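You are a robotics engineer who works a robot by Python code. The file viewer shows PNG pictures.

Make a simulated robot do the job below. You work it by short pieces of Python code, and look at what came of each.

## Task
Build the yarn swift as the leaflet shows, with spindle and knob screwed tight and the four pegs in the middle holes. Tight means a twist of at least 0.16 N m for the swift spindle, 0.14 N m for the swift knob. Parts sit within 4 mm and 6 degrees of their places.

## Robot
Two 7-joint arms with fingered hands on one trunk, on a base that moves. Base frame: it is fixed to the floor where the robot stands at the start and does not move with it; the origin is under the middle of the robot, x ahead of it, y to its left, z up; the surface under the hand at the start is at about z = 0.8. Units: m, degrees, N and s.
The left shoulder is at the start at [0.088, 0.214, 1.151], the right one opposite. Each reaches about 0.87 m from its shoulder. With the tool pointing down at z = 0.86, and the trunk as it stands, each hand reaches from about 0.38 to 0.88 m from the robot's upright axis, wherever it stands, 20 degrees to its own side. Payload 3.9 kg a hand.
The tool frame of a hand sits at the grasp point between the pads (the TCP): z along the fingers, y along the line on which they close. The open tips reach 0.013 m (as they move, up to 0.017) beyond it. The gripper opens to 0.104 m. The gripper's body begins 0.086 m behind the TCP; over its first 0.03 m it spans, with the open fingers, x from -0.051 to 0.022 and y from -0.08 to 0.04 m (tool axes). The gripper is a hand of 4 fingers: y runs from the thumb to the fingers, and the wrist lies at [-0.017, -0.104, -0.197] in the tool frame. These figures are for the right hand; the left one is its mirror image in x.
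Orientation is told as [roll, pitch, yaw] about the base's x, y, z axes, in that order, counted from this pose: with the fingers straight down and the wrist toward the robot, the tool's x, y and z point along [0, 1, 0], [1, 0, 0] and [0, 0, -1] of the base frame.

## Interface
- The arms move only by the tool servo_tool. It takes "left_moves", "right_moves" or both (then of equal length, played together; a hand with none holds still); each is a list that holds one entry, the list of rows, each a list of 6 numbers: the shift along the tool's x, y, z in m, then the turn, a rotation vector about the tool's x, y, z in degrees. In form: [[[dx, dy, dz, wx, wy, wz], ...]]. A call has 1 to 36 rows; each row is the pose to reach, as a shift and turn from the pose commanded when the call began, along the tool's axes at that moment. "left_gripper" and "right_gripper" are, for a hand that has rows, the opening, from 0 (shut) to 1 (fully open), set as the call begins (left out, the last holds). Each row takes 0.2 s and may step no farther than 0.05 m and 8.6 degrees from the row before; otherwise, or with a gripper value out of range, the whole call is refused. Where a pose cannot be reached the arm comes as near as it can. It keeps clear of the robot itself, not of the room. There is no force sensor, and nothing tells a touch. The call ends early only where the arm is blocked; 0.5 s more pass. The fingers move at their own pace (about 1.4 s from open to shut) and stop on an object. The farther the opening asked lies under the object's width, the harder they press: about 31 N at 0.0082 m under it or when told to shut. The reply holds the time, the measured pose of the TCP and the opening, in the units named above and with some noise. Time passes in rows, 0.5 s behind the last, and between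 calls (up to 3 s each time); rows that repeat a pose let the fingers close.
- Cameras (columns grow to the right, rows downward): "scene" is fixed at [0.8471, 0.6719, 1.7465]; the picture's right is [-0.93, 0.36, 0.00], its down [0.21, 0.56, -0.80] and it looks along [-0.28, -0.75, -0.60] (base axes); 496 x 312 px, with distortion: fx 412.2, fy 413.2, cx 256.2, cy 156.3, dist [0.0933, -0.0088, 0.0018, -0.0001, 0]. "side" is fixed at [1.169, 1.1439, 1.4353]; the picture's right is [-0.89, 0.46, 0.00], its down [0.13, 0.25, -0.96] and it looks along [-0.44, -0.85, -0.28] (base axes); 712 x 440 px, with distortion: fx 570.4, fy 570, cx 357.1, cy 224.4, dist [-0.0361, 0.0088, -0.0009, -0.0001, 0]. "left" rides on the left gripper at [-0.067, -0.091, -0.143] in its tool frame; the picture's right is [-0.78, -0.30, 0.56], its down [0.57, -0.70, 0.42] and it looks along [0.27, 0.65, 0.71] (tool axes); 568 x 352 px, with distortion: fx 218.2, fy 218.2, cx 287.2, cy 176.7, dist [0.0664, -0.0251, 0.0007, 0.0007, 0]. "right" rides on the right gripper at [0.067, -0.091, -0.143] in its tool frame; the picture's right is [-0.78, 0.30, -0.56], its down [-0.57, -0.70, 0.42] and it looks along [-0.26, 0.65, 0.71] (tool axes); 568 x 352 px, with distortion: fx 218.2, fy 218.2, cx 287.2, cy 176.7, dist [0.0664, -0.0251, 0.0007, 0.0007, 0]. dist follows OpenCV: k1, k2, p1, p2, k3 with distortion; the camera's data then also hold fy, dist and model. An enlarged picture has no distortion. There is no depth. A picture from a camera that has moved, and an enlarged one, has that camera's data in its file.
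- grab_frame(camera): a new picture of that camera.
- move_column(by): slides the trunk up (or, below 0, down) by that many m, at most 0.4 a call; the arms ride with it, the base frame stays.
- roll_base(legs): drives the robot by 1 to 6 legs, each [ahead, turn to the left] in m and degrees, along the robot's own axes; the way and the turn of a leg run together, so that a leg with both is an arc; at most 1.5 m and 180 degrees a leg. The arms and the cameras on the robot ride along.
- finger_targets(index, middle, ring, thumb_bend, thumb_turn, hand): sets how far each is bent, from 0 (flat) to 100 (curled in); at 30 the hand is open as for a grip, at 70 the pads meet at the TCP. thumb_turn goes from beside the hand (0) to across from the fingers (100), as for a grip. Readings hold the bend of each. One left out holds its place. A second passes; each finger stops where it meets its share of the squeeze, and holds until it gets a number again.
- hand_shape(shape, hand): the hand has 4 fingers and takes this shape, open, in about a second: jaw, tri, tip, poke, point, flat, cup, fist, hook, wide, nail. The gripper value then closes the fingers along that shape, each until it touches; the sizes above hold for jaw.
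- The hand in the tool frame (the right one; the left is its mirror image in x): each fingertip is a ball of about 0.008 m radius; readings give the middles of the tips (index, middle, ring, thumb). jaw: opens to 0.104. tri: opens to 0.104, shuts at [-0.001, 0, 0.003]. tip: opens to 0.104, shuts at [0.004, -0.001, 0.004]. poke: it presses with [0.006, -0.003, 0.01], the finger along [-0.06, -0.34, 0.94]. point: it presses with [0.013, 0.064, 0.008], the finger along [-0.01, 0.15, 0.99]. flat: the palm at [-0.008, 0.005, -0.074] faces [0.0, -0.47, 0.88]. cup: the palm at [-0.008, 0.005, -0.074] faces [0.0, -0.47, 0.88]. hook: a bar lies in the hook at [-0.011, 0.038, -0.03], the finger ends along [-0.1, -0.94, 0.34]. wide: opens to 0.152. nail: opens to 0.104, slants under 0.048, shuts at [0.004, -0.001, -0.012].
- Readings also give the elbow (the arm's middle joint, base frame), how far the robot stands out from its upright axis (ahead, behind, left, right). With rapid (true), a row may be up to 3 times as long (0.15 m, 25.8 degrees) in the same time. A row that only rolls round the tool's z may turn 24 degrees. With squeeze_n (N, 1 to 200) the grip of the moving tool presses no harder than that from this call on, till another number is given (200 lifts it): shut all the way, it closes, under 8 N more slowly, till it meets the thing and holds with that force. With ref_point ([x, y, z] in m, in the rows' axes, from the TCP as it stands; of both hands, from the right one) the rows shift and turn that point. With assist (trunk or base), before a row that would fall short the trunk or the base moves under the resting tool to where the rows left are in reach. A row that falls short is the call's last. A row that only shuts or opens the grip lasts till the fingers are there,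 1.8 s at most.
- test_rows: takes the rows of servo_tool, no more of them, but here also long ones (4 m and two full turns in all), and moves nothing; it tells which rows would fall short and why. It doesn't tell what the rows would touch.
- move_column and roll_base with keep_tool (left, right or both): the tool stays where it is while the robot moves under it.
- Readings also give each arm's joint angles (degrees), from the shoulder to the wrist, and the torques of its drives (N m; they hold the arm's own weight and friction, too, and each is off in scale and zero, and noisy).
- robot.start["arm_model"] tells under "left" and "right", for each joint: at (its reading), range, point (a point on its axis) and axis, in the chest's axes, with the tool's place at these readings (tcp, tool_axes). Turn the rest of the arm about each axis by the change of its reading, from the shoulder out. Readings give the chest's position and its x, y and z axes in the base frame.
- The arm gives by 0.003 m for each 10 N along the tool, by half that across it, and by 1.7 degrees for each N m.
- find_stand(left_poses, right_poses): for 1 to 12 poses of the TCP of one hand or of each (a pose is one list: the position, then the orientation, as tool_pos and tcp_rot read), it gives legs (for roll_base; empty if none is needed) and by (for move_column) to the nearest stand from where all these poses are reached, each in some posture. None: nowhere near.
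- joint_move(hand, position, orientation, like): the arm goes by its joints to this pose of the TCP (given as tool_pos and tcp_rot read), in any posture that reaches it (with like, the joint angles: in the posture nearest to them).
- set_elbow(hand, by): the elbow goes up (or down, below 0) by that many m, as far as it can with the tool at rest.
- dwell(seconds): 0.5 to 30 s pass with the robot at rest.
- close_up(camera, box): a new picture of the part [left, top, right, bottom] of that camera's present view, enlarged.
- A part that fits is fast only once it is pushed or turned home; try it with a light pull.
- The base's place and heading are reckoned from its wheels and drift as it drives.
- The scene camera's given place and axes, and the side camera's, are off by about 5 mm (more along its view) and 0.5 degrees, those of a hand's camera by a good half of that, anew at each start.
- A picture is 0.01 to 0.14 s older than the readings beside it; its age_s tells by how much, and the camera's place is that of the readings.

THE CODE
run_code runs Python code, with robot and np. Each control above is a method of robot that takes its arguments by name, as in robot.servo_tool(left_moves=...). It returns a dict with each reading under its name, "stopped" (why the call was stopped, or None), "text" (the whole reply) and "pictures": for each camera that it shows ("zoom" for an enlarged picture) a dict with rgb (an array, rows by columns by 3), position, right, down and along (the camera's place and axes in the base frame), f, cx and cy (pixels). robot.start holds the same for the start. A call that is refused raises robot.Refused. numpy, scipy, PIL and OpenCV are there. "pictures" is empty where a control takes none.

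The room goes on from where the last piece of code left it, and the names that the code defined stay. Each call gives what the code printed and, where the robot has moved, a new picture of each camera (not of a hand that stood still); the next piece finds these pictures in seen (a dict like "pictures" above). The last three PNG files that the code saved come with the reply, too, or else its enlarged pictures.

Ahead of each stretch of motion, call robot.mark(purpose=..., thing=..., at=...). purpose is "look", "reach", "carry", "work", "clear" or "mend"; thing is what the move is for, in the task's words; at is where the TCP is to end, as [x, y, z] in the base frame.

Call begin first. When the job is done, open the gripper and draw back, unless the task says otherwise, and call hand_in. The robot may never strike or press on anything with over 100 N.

Request:
begin()

```text
The code runs in /workdir/runs/start0.
time_s: 0.0
left_tool_pos: [0.6074, -0.1155, 1.2157]
left_tcp_rot: [0.0, 0.0, 0.0]
left_grip_width: 0.1038
left_shape: jaw
left_bend: [30.0, 30.0, 30.0, 30.0, 98.0]
left_fingertips: [[-0.0118, 0.0596, 0.0023], [0.0112, 0.06, 0.0038], [0.0347, 0.0595, -0.0002], [0.0001, -0.0601, 0.001]]
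left_joint angles: [117.5, 23.7, -65.5, 47.5, -102.9, 91.0, -131.7]
left_joint torques: [19.54, 7.91, 6.17, -3.4, 0.03, -0.66, 0.07]
left_elbow: [0.3398, 0.1777, 1.2909]
right_tool_pos: [0.3387, -0.5034, 1.1123]
right_tcp_rot: [0.1, -0.1, 0.0]
right_grip_width: 0.1037
right_shape: jaw
right_bend: [30.0, 30.0, 30.0, 30.0, 98.0]
right_fingertips: [[0.0123, 0.06, 0.0032], [-0.0112, 0.0601, 0.0041], [-0.0343, 0.0595, 0.0005], [-0.0004, -0.06, 0.0007]]
right_joint angles: [-12.6, 63.0, 65.5, 127.2, 86.2, -110.2, 11.1]
right_joint torques: [3.11, 12.39, 5.58, 1.21, -0.6, 0.83, 0.07]
right_elbow: [0.0375, -0.4929, 1.0171]
trunk travel left (down, up): [-0.575, 0.365]
robot x, y, heading: [-0.0006, 0.004, 0.2]
stands out: [0.684, 0.24, 0.282, 0.56]
chest position: [0.0008, 0.0002, 1.1219]
chest axes: [[1.0, 0.0, -0.0002], [0.0, 1.0, 0.0002], [0.0002, -0.0002, 1.0]]
at 0 s; pictures: scene, right, left, side
```

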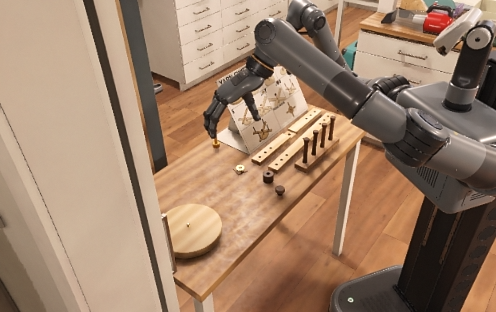

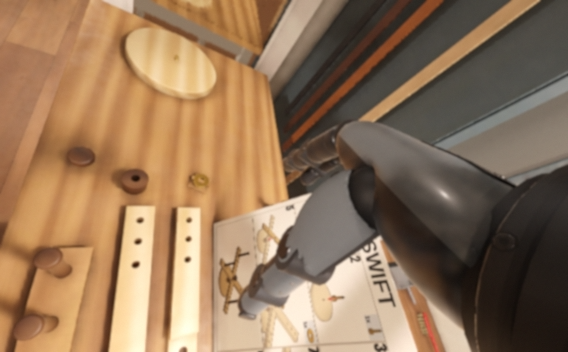

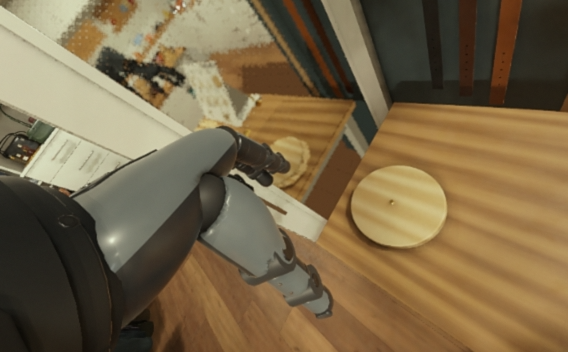

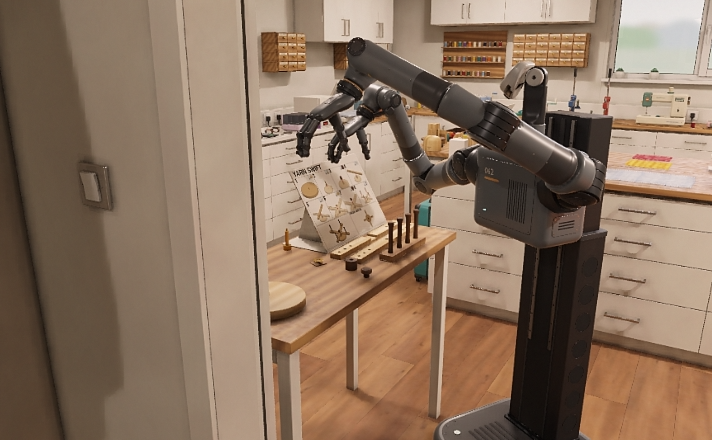

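```python
import numpy as np, cv2
from PIL import Image
print(robot.start.keys())
print(robot.start['arm_model'])
for k,v in robot.start['pictures'].items():
    print(k, {a:(b if a!='rgb' else b.shape) for a,b in v.items()})
def save(p,name):
    Image.fromarray(np.asarray(p['rgb'] if isinstance(p,dict) else p).astype('uint8')).save(name)
r=robot.close_up(camera='side',box=[280,150,400,260]); save(r['pictures']['zoom'],'a.png'); print({a:(b if a!='rgb' else b.shape) for a,b in r['pictures']['zoom'].items()})
r=robot.close_up(camera='scene',box=[200,55,330,155]); save(r['pictures']['zoom'],'b.png')
r=robot.close_up(camera='right',box=[200,180,440,352]); save(r['pictures']['zoom'],'c.png')
```

```text
dict_keys(['stopped', 'text', 'time_s', 'left_tool_pos', 'left_tcp_rot', 'left_grip_width', 'left_shape', 'left_bend', 'left_fingertips', 'left_joint angles', 'left_joint torques', 'left_elbow', 'right_tool_pos', 'right_tcp_rot', 'right_grip_width', 'right_shape', 'right_bend', 'right_fingertips', 'right_joint angles', 'right_joint torques', 'right_elbow', 'trunk travel left (down, up)', 'robot x, y, heading', 'stands out', 'chest position', 'chest axes', 'pictures', 'arm_model'])
{'left': {'at': [117.53, 23.68, -65.5, 47.52, -102.93, 91.0, -131.72], 'range': [[-66.0, 170.0], [-23.0, 147.0], [-147.0, 147.0], [2.0, 144.0], [-164.0, 164.0], [-115.0, 115.0], [-172.0, 172.0]], 'point': [[0.0698, 0.1538, 0.0], [0.088, 0.2144, 0.0287], [0.1645, 0.212, 0.0697], [0.3398, 0.177, 0.1692], [0.418, 0.1149, 0.2221], [0.502, -0.099, 0.2906], [0.5351, -0.0991, 0.2466]], 'axis': [[0.0, -0.9554, -0.2953], [-0.4623, -0.2619, 0.8472], [-0.881, 0.0277, -0.4723], [0.4623, -0.1617, -0.8719], [-0.5209, 0.7462, -0.4145], [0.596, 0.6656, 0.4492], [-0.6019, 0.0001, 0.7986]], 'slides': [False, False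, False, False, False, False, False], 'tcp': [0.6065, -0.1159, 0.094], 'tool_axes': [[0.0, 1.0, -0.0002], [1.0, 0.0, 0.0001], [0.0001, -0.0002, -1.0]]}, 'right': {'at': [-12.64, 62.97, 65.51, 127.18, 86.17, -110.17, 11.1], 'range': [[-66.0, 170.0], [-23.0, 147.0], [-147.0, 147.0], [2.0, 144.0], [-164.0, 164.0], [-115.0, 115.0], [-172.0, 172.0]], 'point': [[0.0698, -0.1533, 0.0001], [0.0653, -0.2227, 0.0006], [0.0521, -0.2995, -0.0374], [0.0375, -0.4921, -0.105], [0.1014, -0.5014, -0.0121], [0.2332, -0.5199, 0.1873], [0.2663, -0.5199, 0.1434]], 'axis': [[0.0, -0.9553, 0.2957], [-0.9758, 0.0647, 0.2088], [-0.1525, -0.8858, -0.4382], [-0.8231, -0.1316, 0.5525], [0.5281, 0.1808, 0.8297], [0.1536, -0.9813, 0.1161], [0.6019, -0.0002, -0.7986]], 'slides': [False, False, False, False, False, False, False], 'tcp': [0.3377, -0.5032, -0.0092], 'tool_axes': [[0.0, 1.0, -0.0002], [1.0, 0.0, 0.0001], [0.0001, -0.0002, -1.0]]}}
scene {'position': array([0.8471, 0.6719, 1.7465]), 'right': array([-0.9343,  0.3565,  0.    ]), 'down': array([ 0.2146,  0.5624, -0.7985]), 'along': array([-0.2847, -0.7461, -0.6019]), 'f': 412.2, 'cx': 256.2, 'cy': 156.3, 'fy': 413.2, 'dist': array([ 0.0933, -0.0088,  0.0018, -0.0001,  0.    ]), 'model': 'radial', 'age_s': 0.09, 'rgb': (312, 496, 3)}
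right {'position': array([ 0.2477, -0.4369,  1.2569]), 'right': array([ 0.2973, -0.7756,  0.5568]), 'down': array([-0.7017, -0.573 , -0.4235]), 'along': array([ 0.6476, -0.2648, -0.7146]), 'f': 218.2, 'cx': 287.2, 'cy': 176.7, 'fy': 218.2, 'dist': array([ 0.0664, -0.0251,  0.0007,  0.0007,  0.    ]), 'model': 'radial', 'age_s': 0.097, 'rgb': (352, 568, 3)}
left {'position': array([ 0.5167, -0.1835,  1.3595]), 'right': array([-0.2961, -0.7764, -0.5563]), 'down': array([-0.7006,  0.5724, -0.4261]), 'along': array([ 0.6493,  0.2636, -0.7135]), 'f': 218.2, 'cx': 287.2, 'cy': 176.7, 'fy': 218.2, 'dist': array([ 0.0664, -0.0251,  0.0007,  0.0007,  0.    ]), 'model': 'radial', 'age_s': 0.083, 'rgb': (352, 568, 3)}
side {'position': array([1.169 , 1.1439, 1.4353]), 'right': array([-0.8869,  0.4619,  0.    ]), 'down': array([ 0.1315,  0.2525, -0.9586]), 'along': array([-0.4428, -0.8502, -0.2847]), 'f': 570.4, 'cx': 357.1, 'cy': 224.4, 'fy': 570.0, 'dist': array([-0.0361,  0.0088, -0.0009, -0.0001,  0.    ]), 'model': 'radial', 'age_s': 0.08, 'rgb': (440, 712, 3)}
{'position': array([1.169 , 1.1439, 1.4353]), 'right': array([-0.8869,  0.4619,  0.    ]), 'down': array([ 0.1315,  0.2525, -0.9586]), 'along': array([-0.4428, -0.8502, -0.2847]), 'f': 2290.6, 'cx': 424.7, 'cy': 299.3, 'age_s': 0.08, 'rgb': (443, 712, 3)}
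at 0 s; pictures: a.png, b.png, c.png
```

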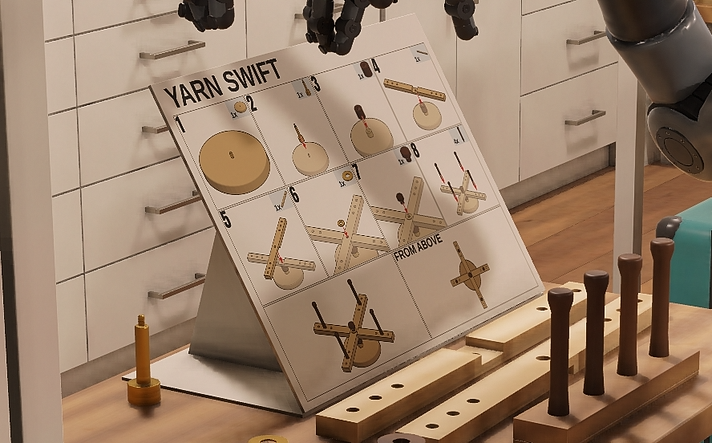

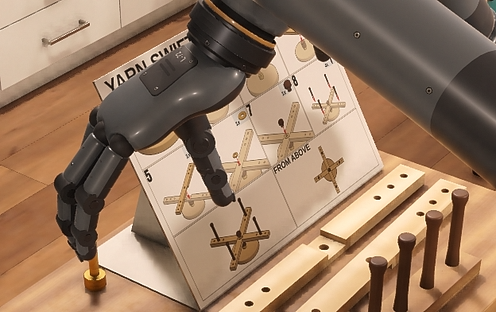

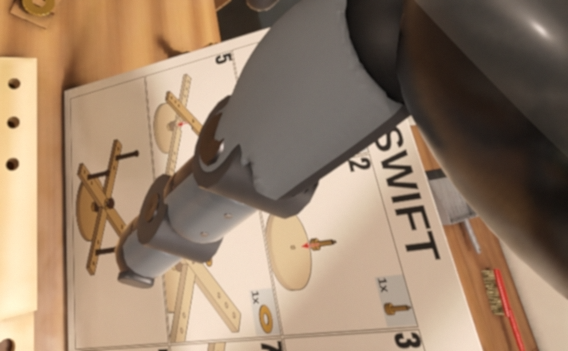

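```python
def zoom(cam,box,name,scale=1):
    r=robot.close_up(camera=cam,box=box); p=r['pictures']['zoom']
    im=Image.fromarray(p['rgb'])
    if scale!=1: im=im.resize((int(im.width*scale),int(im.height*scale)),Image.LANCZOS)
    im.save(name); return p
z1=zoom('side',[292,163,372,213],'a.png',1.6)
z2=zoom('side',[305,185,385,235],'b.png',1.6)
z3=zoom('side',[315,205,395,255],'c.png',1.6)
```

```text
at 0 s; pictures: a.png, b.png, c.png
```

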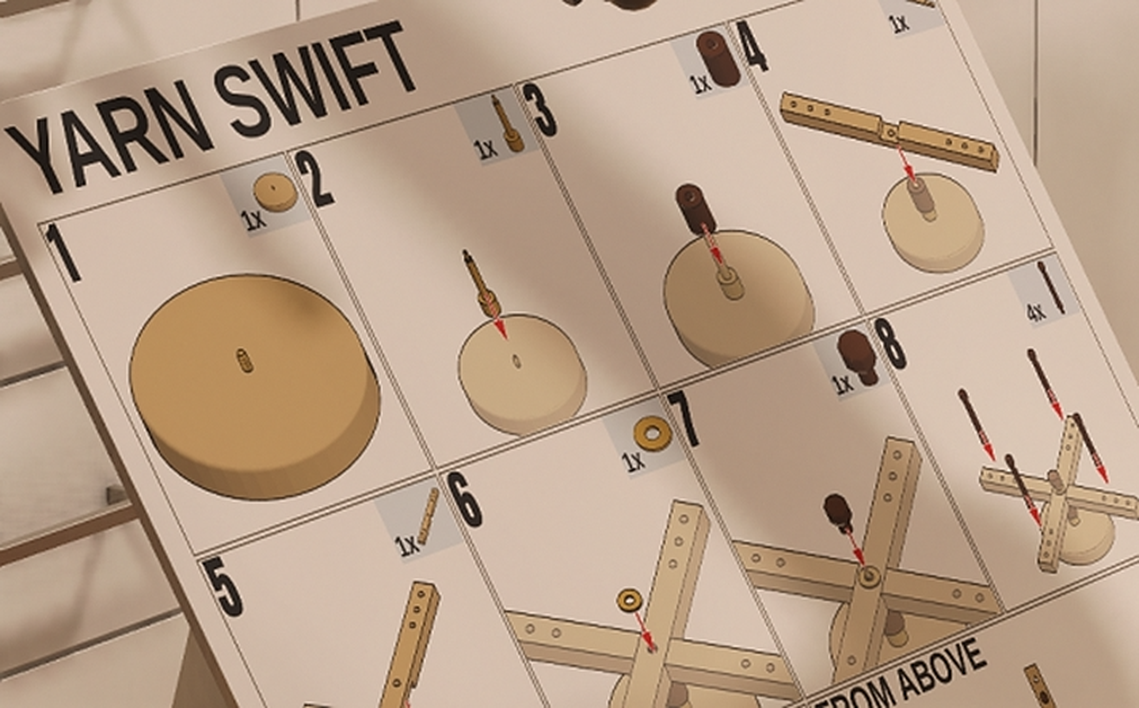

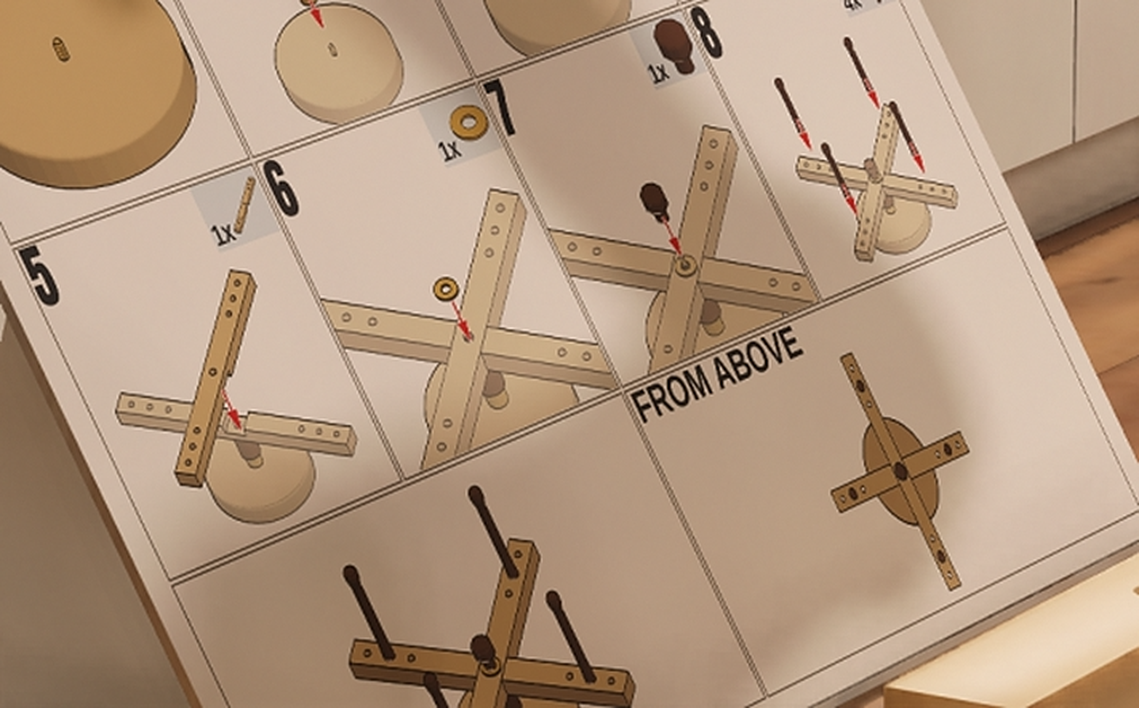

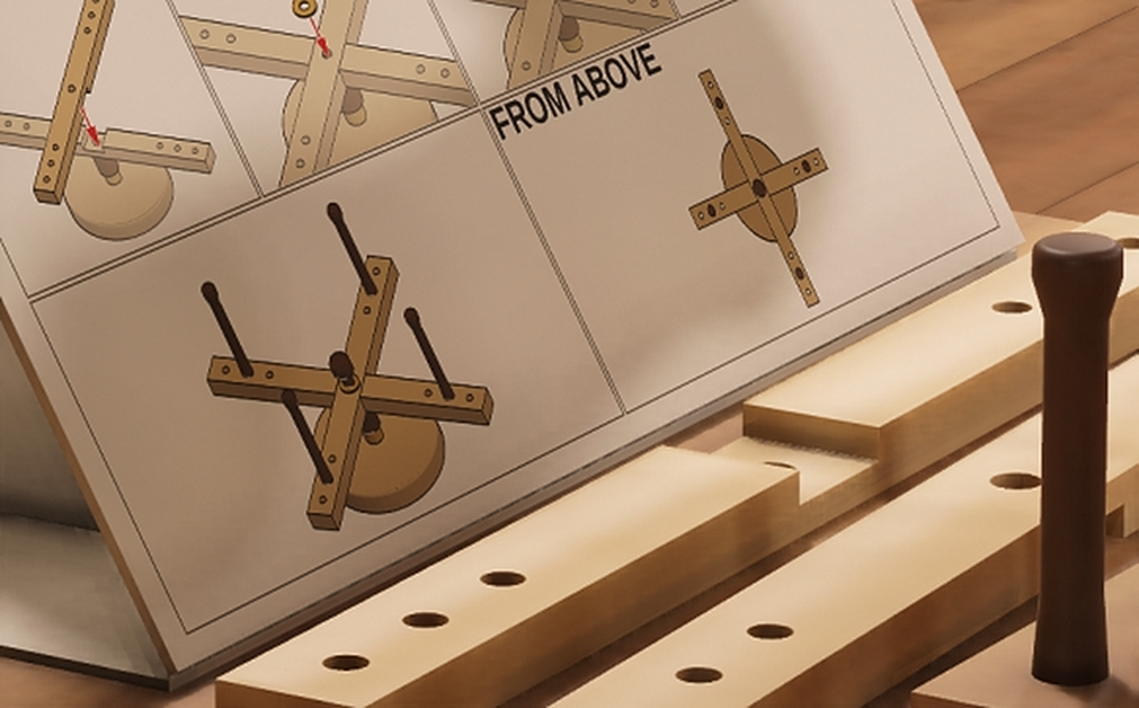

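```python
z1=zoom('side',[265,215,385,290],'a.png',1.6)
z2=zoom('side',[330,200,450,275],'b.png',1.6)
z3=zoom('side',[250,260,370,335],'c.png',1.6)
```

```text
at 0 s; pictures: a.png, b.png, c.png
```

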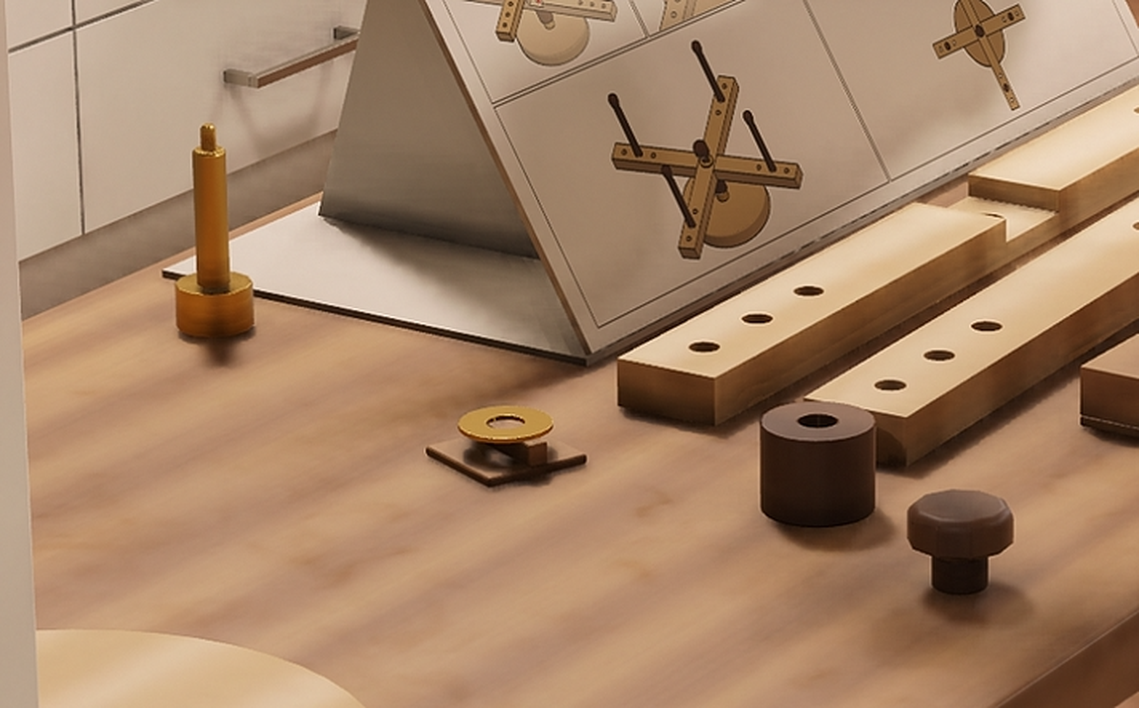

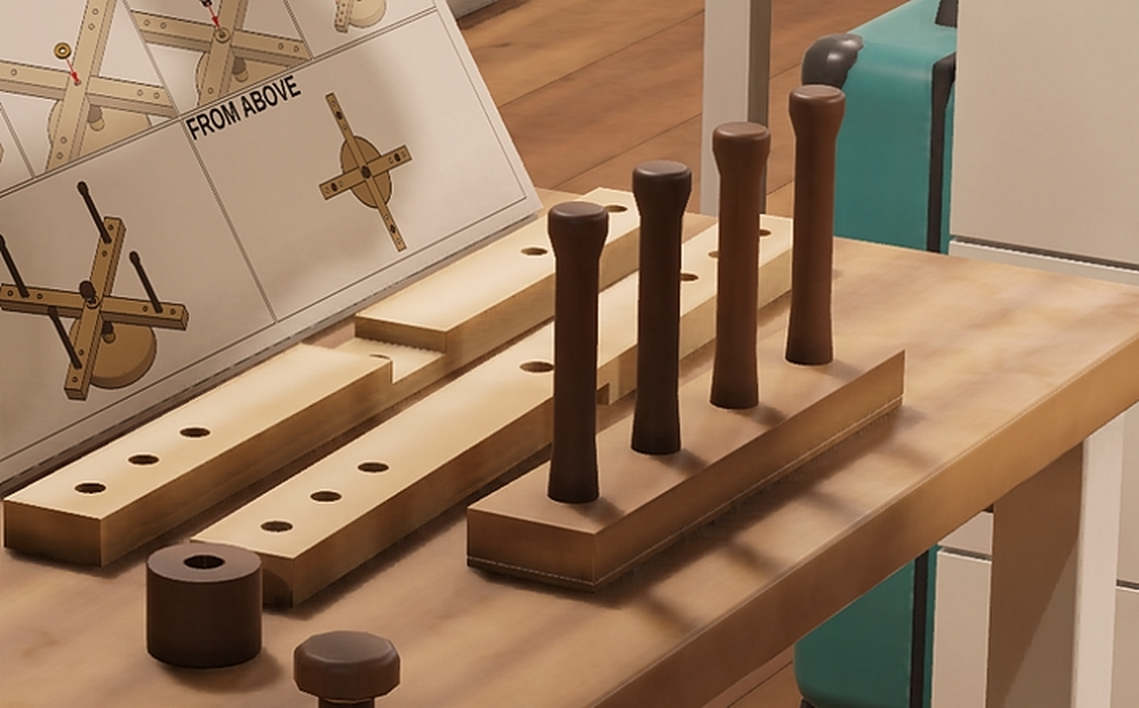

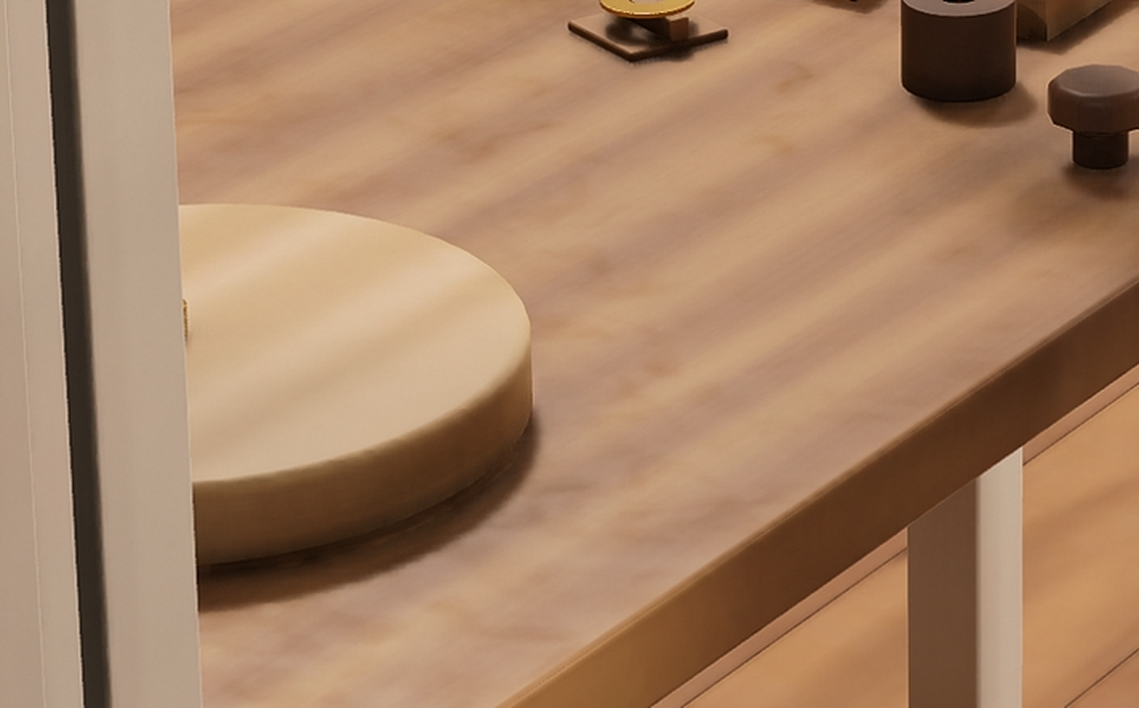

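```python
s1=zoom('scene',[205,130,305,200],'a.png',2.2)
s2=zoom('scene',[245,100,345,180],'b.png',2.2)
s3=zoom('scene',[150,190,250,270],'c.png',2.2)
```

```text
at 0 s; pictures: a.png, b.png, c.png
```

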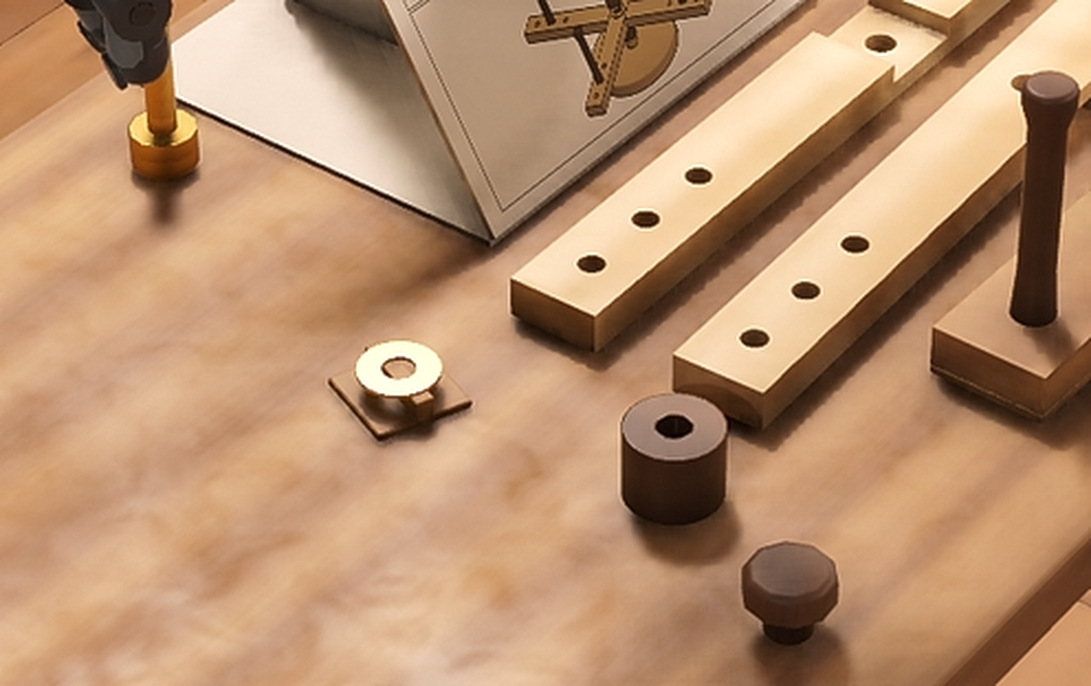

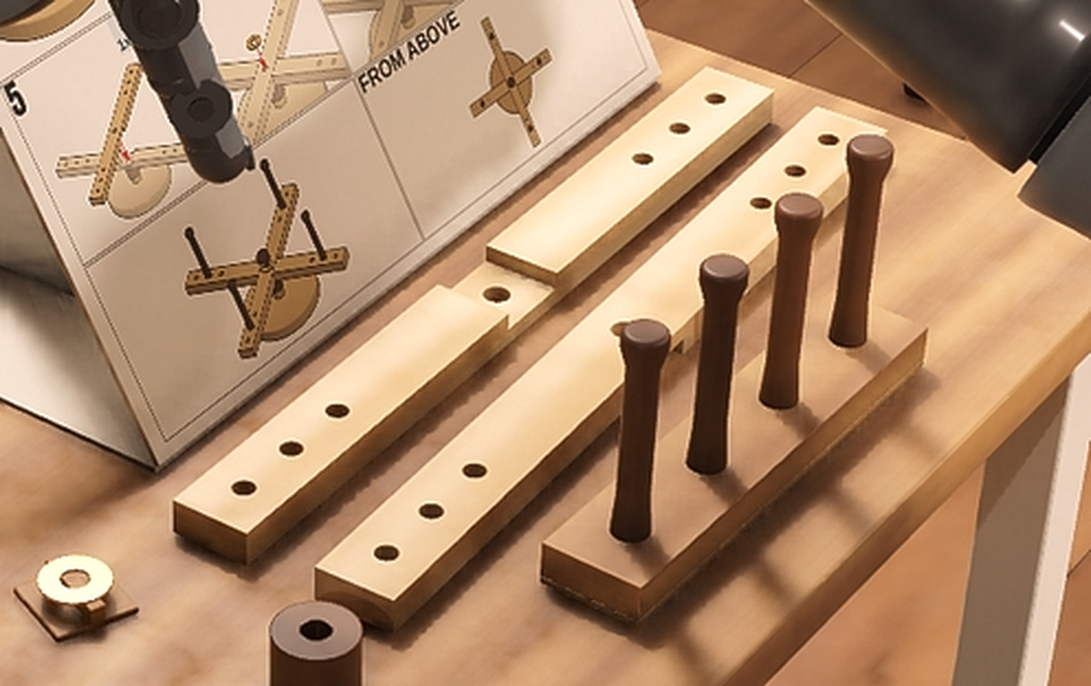

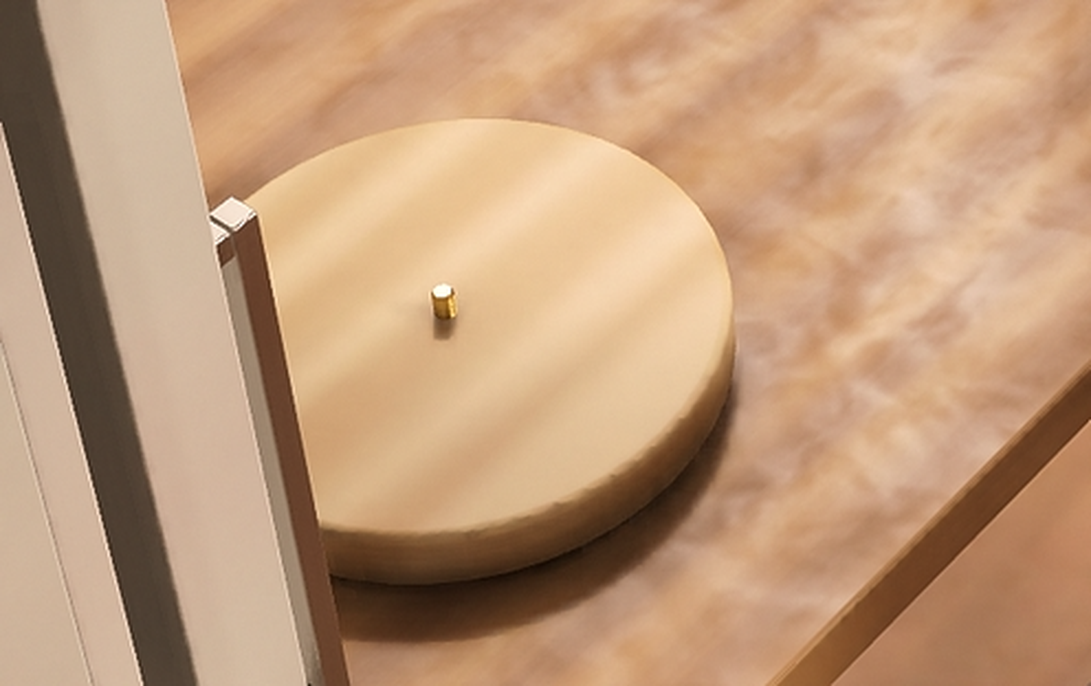

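```python
def zoom(cam,box,name=None,scale=1):
    r=robot.close_up(camera=cam,box=box); p=dict(r['pictures']['zoom']); p['scale']=scale
    im=Image.fromarray(p['rgb'])
    if scale!=1: im=im.resize((int(round(im.width*scale)),int(round(im.height*scale))),Image.LANCZOS)
    if name: im.save(name)
    return p
for p in (z1,z2,z3): p['scale']=1.6
for p in (s1,s2,s3): p['scale']=2.2
def ray(p,u,v):
    s=p.get('scale',1)
    u=(u+.5)/s-.5; v=(v+.5)/s-.5
    x=(u-p['cx'])/p['f']; y=(v-p['cy'])/p.get('fy',p['f'])
    if 'dist' in p and p['dist'] is not None:
        x,y=cv2.undistortPointsIter(np.array([[[x,y]]],float),np.eye(3),np.array(p['dist'],float),None,None,(3,50,1e-10))[0,0]
    d=np.array(p['along'])+x*np.array(p['right'])+y*np.array(p['down'])
    return np.array(p['position']),d/np.linalg.norm(d)
def proj(p,X):
    X=np.atleast_2d(X)-np.array(p['position'])
    c=np.stack([X@p['right'],X@p['down'],X@p['along']],1)
    xy=c[:,:2]/c[:,2:]
    if 'dist' in p and p['dist'] is not None:
        xy=cv2.projectPoints(np.c_[xy,np.ones(len(xy))],np.zeros(3),np.zeros(3),np.eye(3),np.array(p['dist'],float))[0][:,0]
    u=xy[:,0]*p['f']+p['cx']; v=xy[:,1]*p.get('fy',p['f'])+p['cy']
    s=p.get('scale',1)
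    return np.stack([(u+.5)*s-.5,(v+.5)*s-.5],1)
def onz(p,u,v,z):
    o,d=ray(p,u,v); return o+d*(z-o[2])/d[2]
def tri(*obs):
    A=np.zeros((3,3));b=np.zeros(3);R=[ray(*o) for o in obs]
    for o,d in R:
        M=np.eye(3)-np.outer(d,d);A+=M;b+=M@o
    X=np.linalg.solve(A,b)
    return X.round(4),[round(float(np.linalg.norm(np.cross(X-o,d))),4) for o,d in R]
np.set_printoptions(precision=4,suppress=True,linewidth=160)
r1=zoom('right',[50,130,290,280],'a.png',2)
r2=zoom('right',[0,200,240,352],'b.png',2)
l1=zoom('left',[335,150,475,255],'c.png',2)
print(r1.keys(), r1['rgb'].shape)
```

```text
dict_keys(['position', 'right', 'down', 'along', 'f', 'cx', 'cy', 'age_s', 'rgb', 'scale']) (351, 568, 3)
at 0 s; pictures: a.png, b.png, c.png
```

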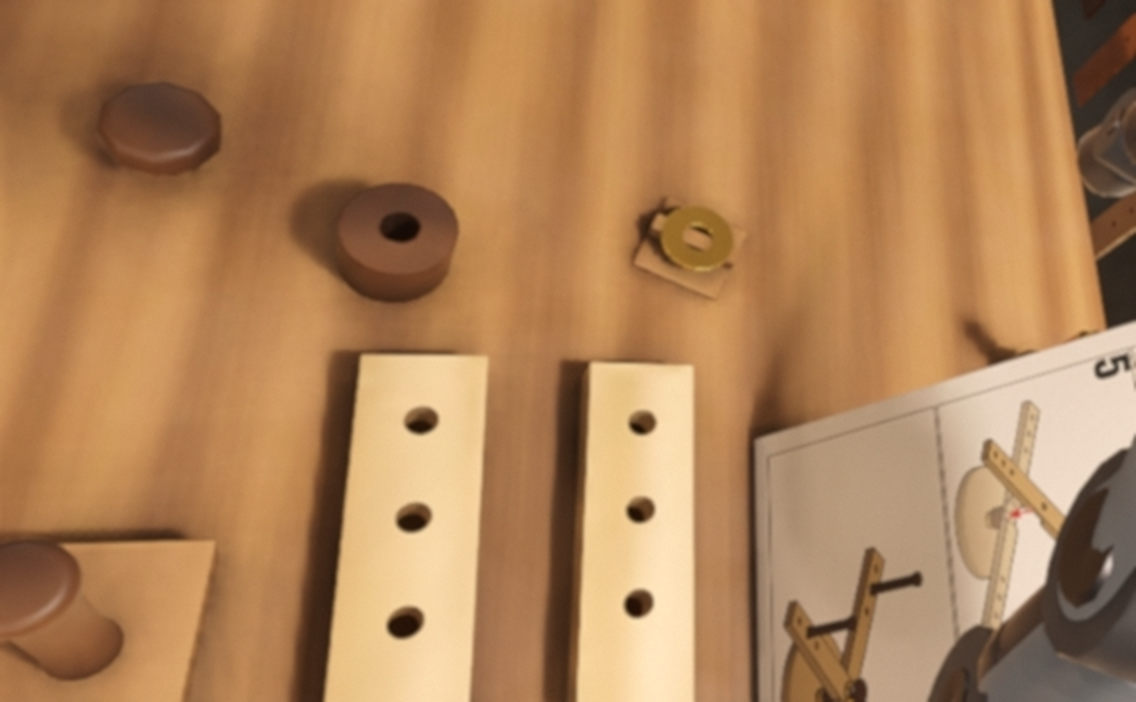

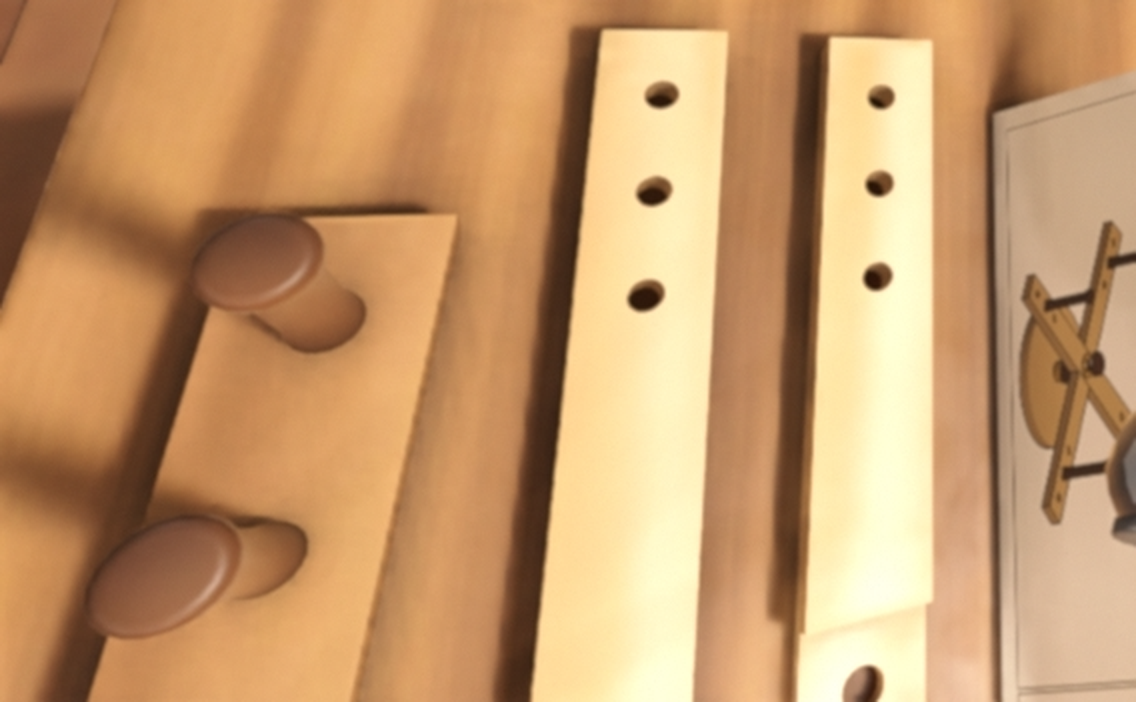

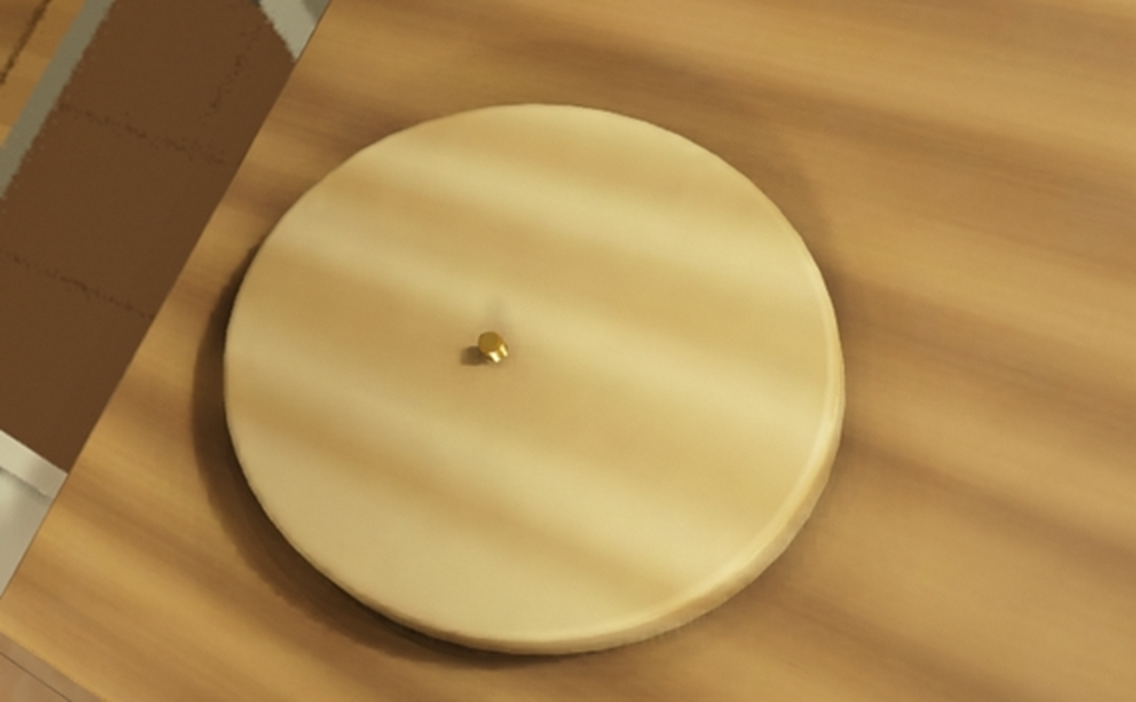

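```python
P={
'L1':[(z1,704,347),(s1,591,264),(r1,642,422)],
'L2':[(z1,757,318),(s1,645,218),(r1,640,509)],
'L3':[(z1,808,291),(s1,698,176),(r1,638,603)],
'U1':[(z1,890,385),(s1,754,338),(r1,421,420)],
'U2':[(z1,938,355),(s1,805,290),(r1,413,517)],
'U3':[(z1,986,326),(s1,854,244),(r1,405,622)],
'spacer':[(z1,817,421),(s1,674,426),(r1,399,227)],
'washer':[(z1,505,423),(s1,398,368),(r1,697,238)],
'knob':[(z1,960,503),(s1,790,570),(r1,160,120)],
'Lc':[(z2,378,359),(s2,497,294),(r2,863,684)],
'peg1':[(z2,578,209),(s2,646,331),(r2,257,260)],
'peg2':[(z2,661,168),(s2,723,266),(r2,163,575)],
'peg3':[(z2,741,129),(s2,799,204)],
'peg4':[(z2,817,92),(s2,870,146)],
'L4':[(z2,534,251),(s2,642,159)],
'L6':[(z2,616,208),(s2,715,98)],
'U4':[(z2,686,277),(s2,761,203)],
'U6':[(z2,760,233),(s2,828,139)],
'Uc':[(z2,537,367),(s2,623,329)],
'stud':[(s3,443,292),(l1,490,342)],
'spcollar':[(z1,213,286),(s1,163,129)],
}
for k,o in P.items():
    print(k,tri(*o), tri(*o[:2])[0] if len(o)>2 else '')
```

```text
L1 (array([ 0.4042, -0.4525,  0.8232]), [0.0068, 0.0078, 0.0025]) [ 0.3884 -0.4889  0.8025]
L2 (array([ 0.3747, -0.4709,  0.8238]), [0.007, 0.0082, 0.0026]) [ 0.3575 -0.5094  0.8023]
L3 (array([ 0.3453, -0.4893,  0.8235]), [0.0068, 0.0082, 0.0026]) [ 0.3273 -0.5281  0.8022]
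U1 (array([ 0.3647, -0.3888,  0.8233]), [0.0072, 0.008, 0.0025]) [ 0.3472 -0.4249  0.8016]
U2 (array([ 0.3359, -0.408 ,  0.8236]), [0.0073, 0.0083, 0.0026]) [ 0.317  -0.4457  0.8013]
U3 (array([ 0.307 , -0.4271,  0.8237]), [0.0073, 0.0084, 0.0026]) [ 0.2871 -0.4657  0.8013]
spacer (array([ 0.4169, -0.3397,  0.8349]), [0.0071, 0.0077, 0.0026]) [ 0.4015 -0.3735  0.814 ]
washer (array([ 0.4905, -0.426 ,  0.8178]), [0.0064, 0.0075, 0.0027]) [ 0.478  -0.4601  0.7982]
knob (array([ 0.4071, -0.2598,  0.8312]), [0.0068, 0.007, 0.0024]) [ 0.3926 -0.2886  0.8117]
Lc (array([ 0.2358, -0.5568,  0.8159]), [0.0077, 0.009, 0.0028]) [ 0.2126 -0.6001  0.793 ]
peg1 (array([ 0.2658, -0.3604,  0.9301]), [0.0074, 0.0078, 0.0023]) [ 0.2449 -0.3963  0.9108]
peg2 (array([ 0.2151, -0.3902,  0.9305]), [0.0076, 0.0084, 0.0024]) [ 0.1917 -0.4287  0.9104]
peg3 (array([ 0.1372, -0.4615,  0.9098]), [0.0031, 0.0031]) 
peg4 (array([ 0.0839, -0.493 ,  0.9097]), [0.0034, 0.0034]) 
L4 (array([ 0.099 , -0.6744,  0.8011]), [0.0033, 0.0033]) 
L6 (array([ 0.0357, -0.7155,  0.8002]), [0.004, 0.004]) 
U4 (array([ 0.0611, -0.618 ,  0.7998]), [0.0034, 0.0034]) 
U6 (array([-0.0012, -0.6615,  0.7983]), [0.0041, 0.0041]) 
Uc (array([ 0.1746, -0.5424,  0.8005]), [0.0031, 0.0031]) 
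stud (array([ 0.7304, -0.202 ,  0.8513]), [0.0015, 0.0015]) 
spcollar (array([ 0.5174, -0.6373,  0.8011]), [0.0012, 0.0012])
at 0 s; pictures: none, as the robot has not moved
```

```python
S=robot.start['pictures']
def topview(p,z,x0,x1,y0,y1,res=0.0012):
    xs=np.arange(x1,x0,-res); ys=np.arange(y1,y0,-res)
    X,Y=np.meshgrid(xs,ys,indexing='ij')
    pts=np.stack([X.ravel(),Y.ravel(),np.full(X.size,z)],1)
    q=dict(p);q['scale']=1
    uv=proj(q,pts).astype('float32').reshape(X.shape+(2,))
    front=((pts-p['position'])@p['along']).reshape(X.shape)>0.15*np.linalg.norm(pts-p['position'],axis=1).reshape(X.shape)*3
    im=cv2.remap(p['rgb'],uv[...,0],uv[...,1],cv2.INTER_CUBIC); im[~front]=0
    im=im.copy()
    for x in np.arange(np.ceil(x0*10)/10,x1,0.1):
        r=int((x1-x)/res); cv2.line(im,(0,r),(im.shape[1],r),(0,255,255),1); cv2.putText(im,'%.1f'%x,(2,r-2),0,0.4,(0,255,0),1)
    for y in np.arange(np.ceil(y0*10)/10,y1,0.1):
        c=int((y1-y)/res); cv2.line(im,(c,0),(c,im.shape[0]),(0,255,255),1); cv2.putText(im,'%.1f'%y,(c+2,12),0,0.4,(0,255,0),1)
    return im
save(topview(S['scene'],0.8,-0.2,1.1,-1.0,0.3,0.0015),'a.png')
save(topview(S['left'],0.8,-0.2,1.3,-1.0,0.3,0.0015),'b.png')
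save(topview(S['right'],0.8,-0.2,1.3,-1.0,0.3,0.0015),'c.png')
```

```text
at 0 s; pictures: a.png, b.png, c.png
```

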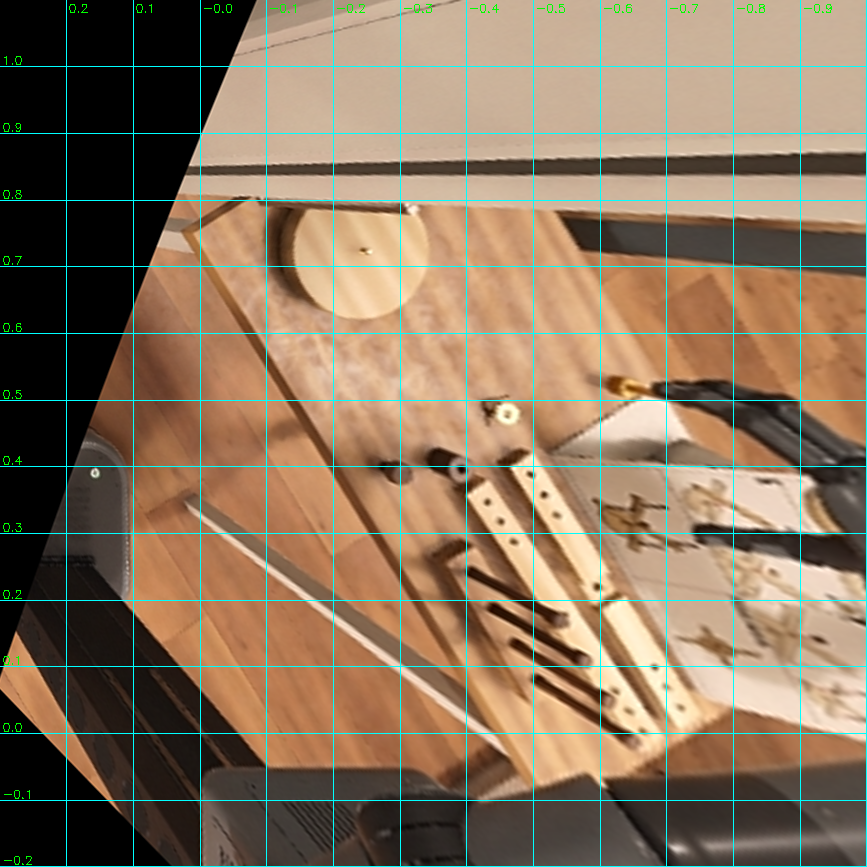

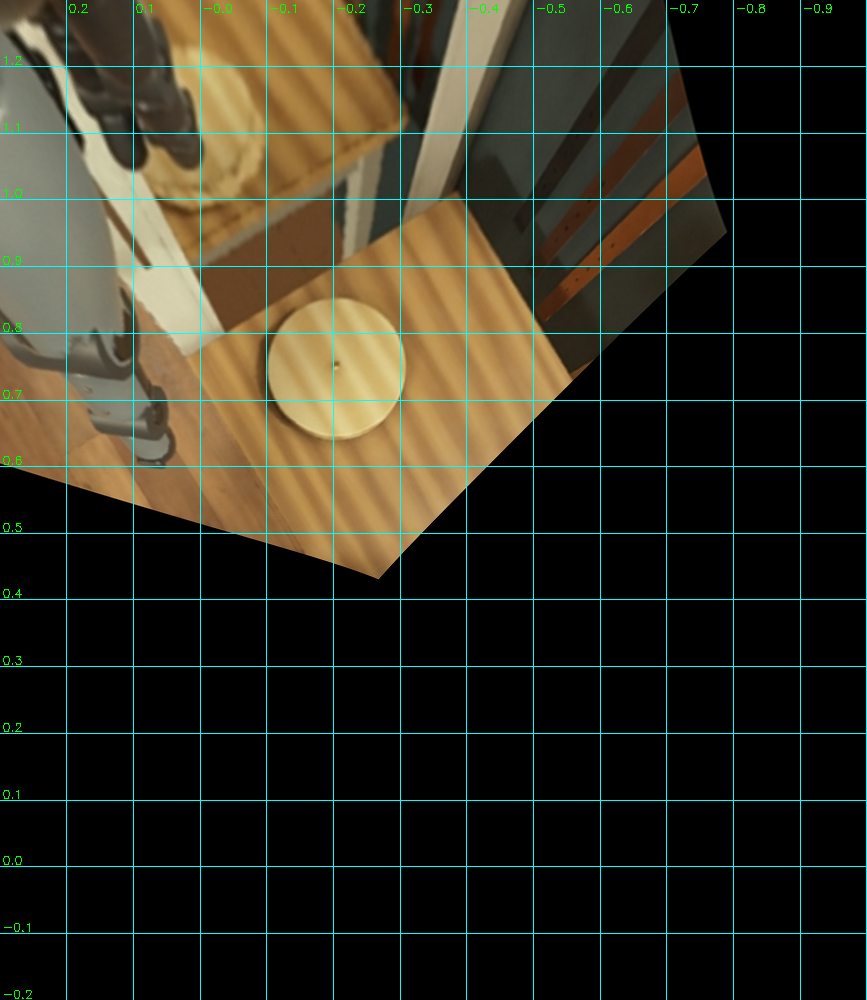

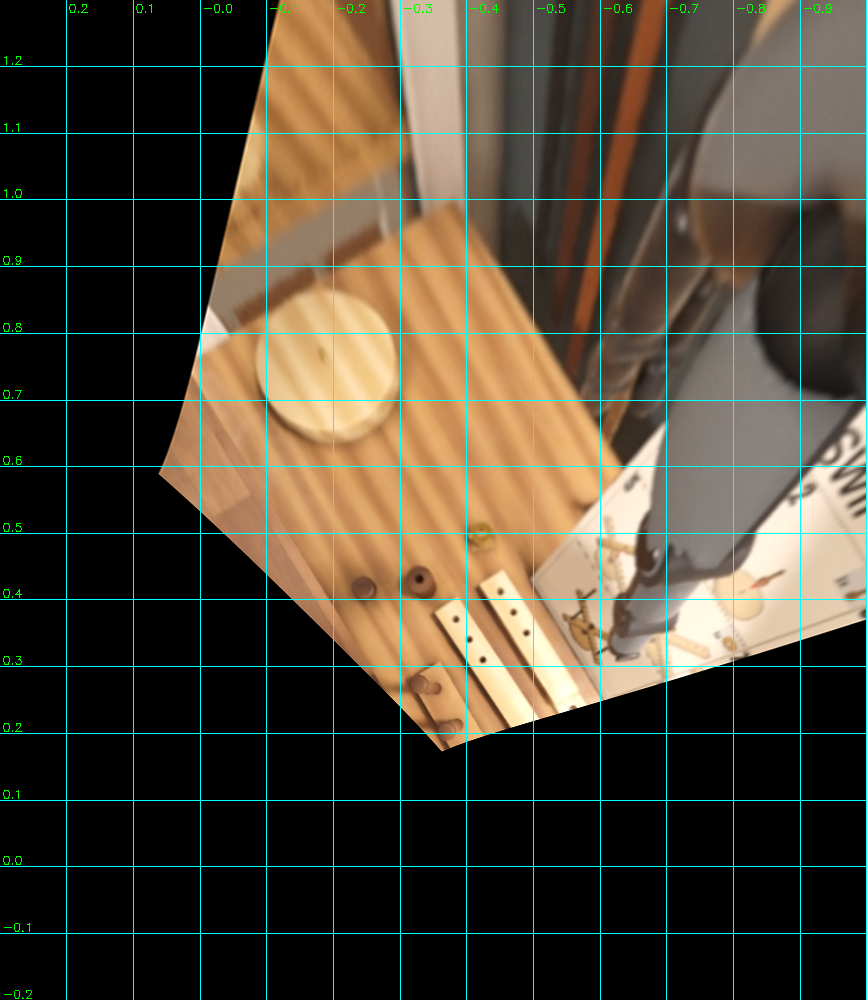

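```python
a=zoom('left',[180,0,568,260],'a.png',2)
b=zoom('scene',[60,120,330,312],'b.png',2.2)
c=zoom('right',[60,0,380,200],'c.png',2)
```

```text
at 0 s; pictures: a.png, b.png, c.png
```

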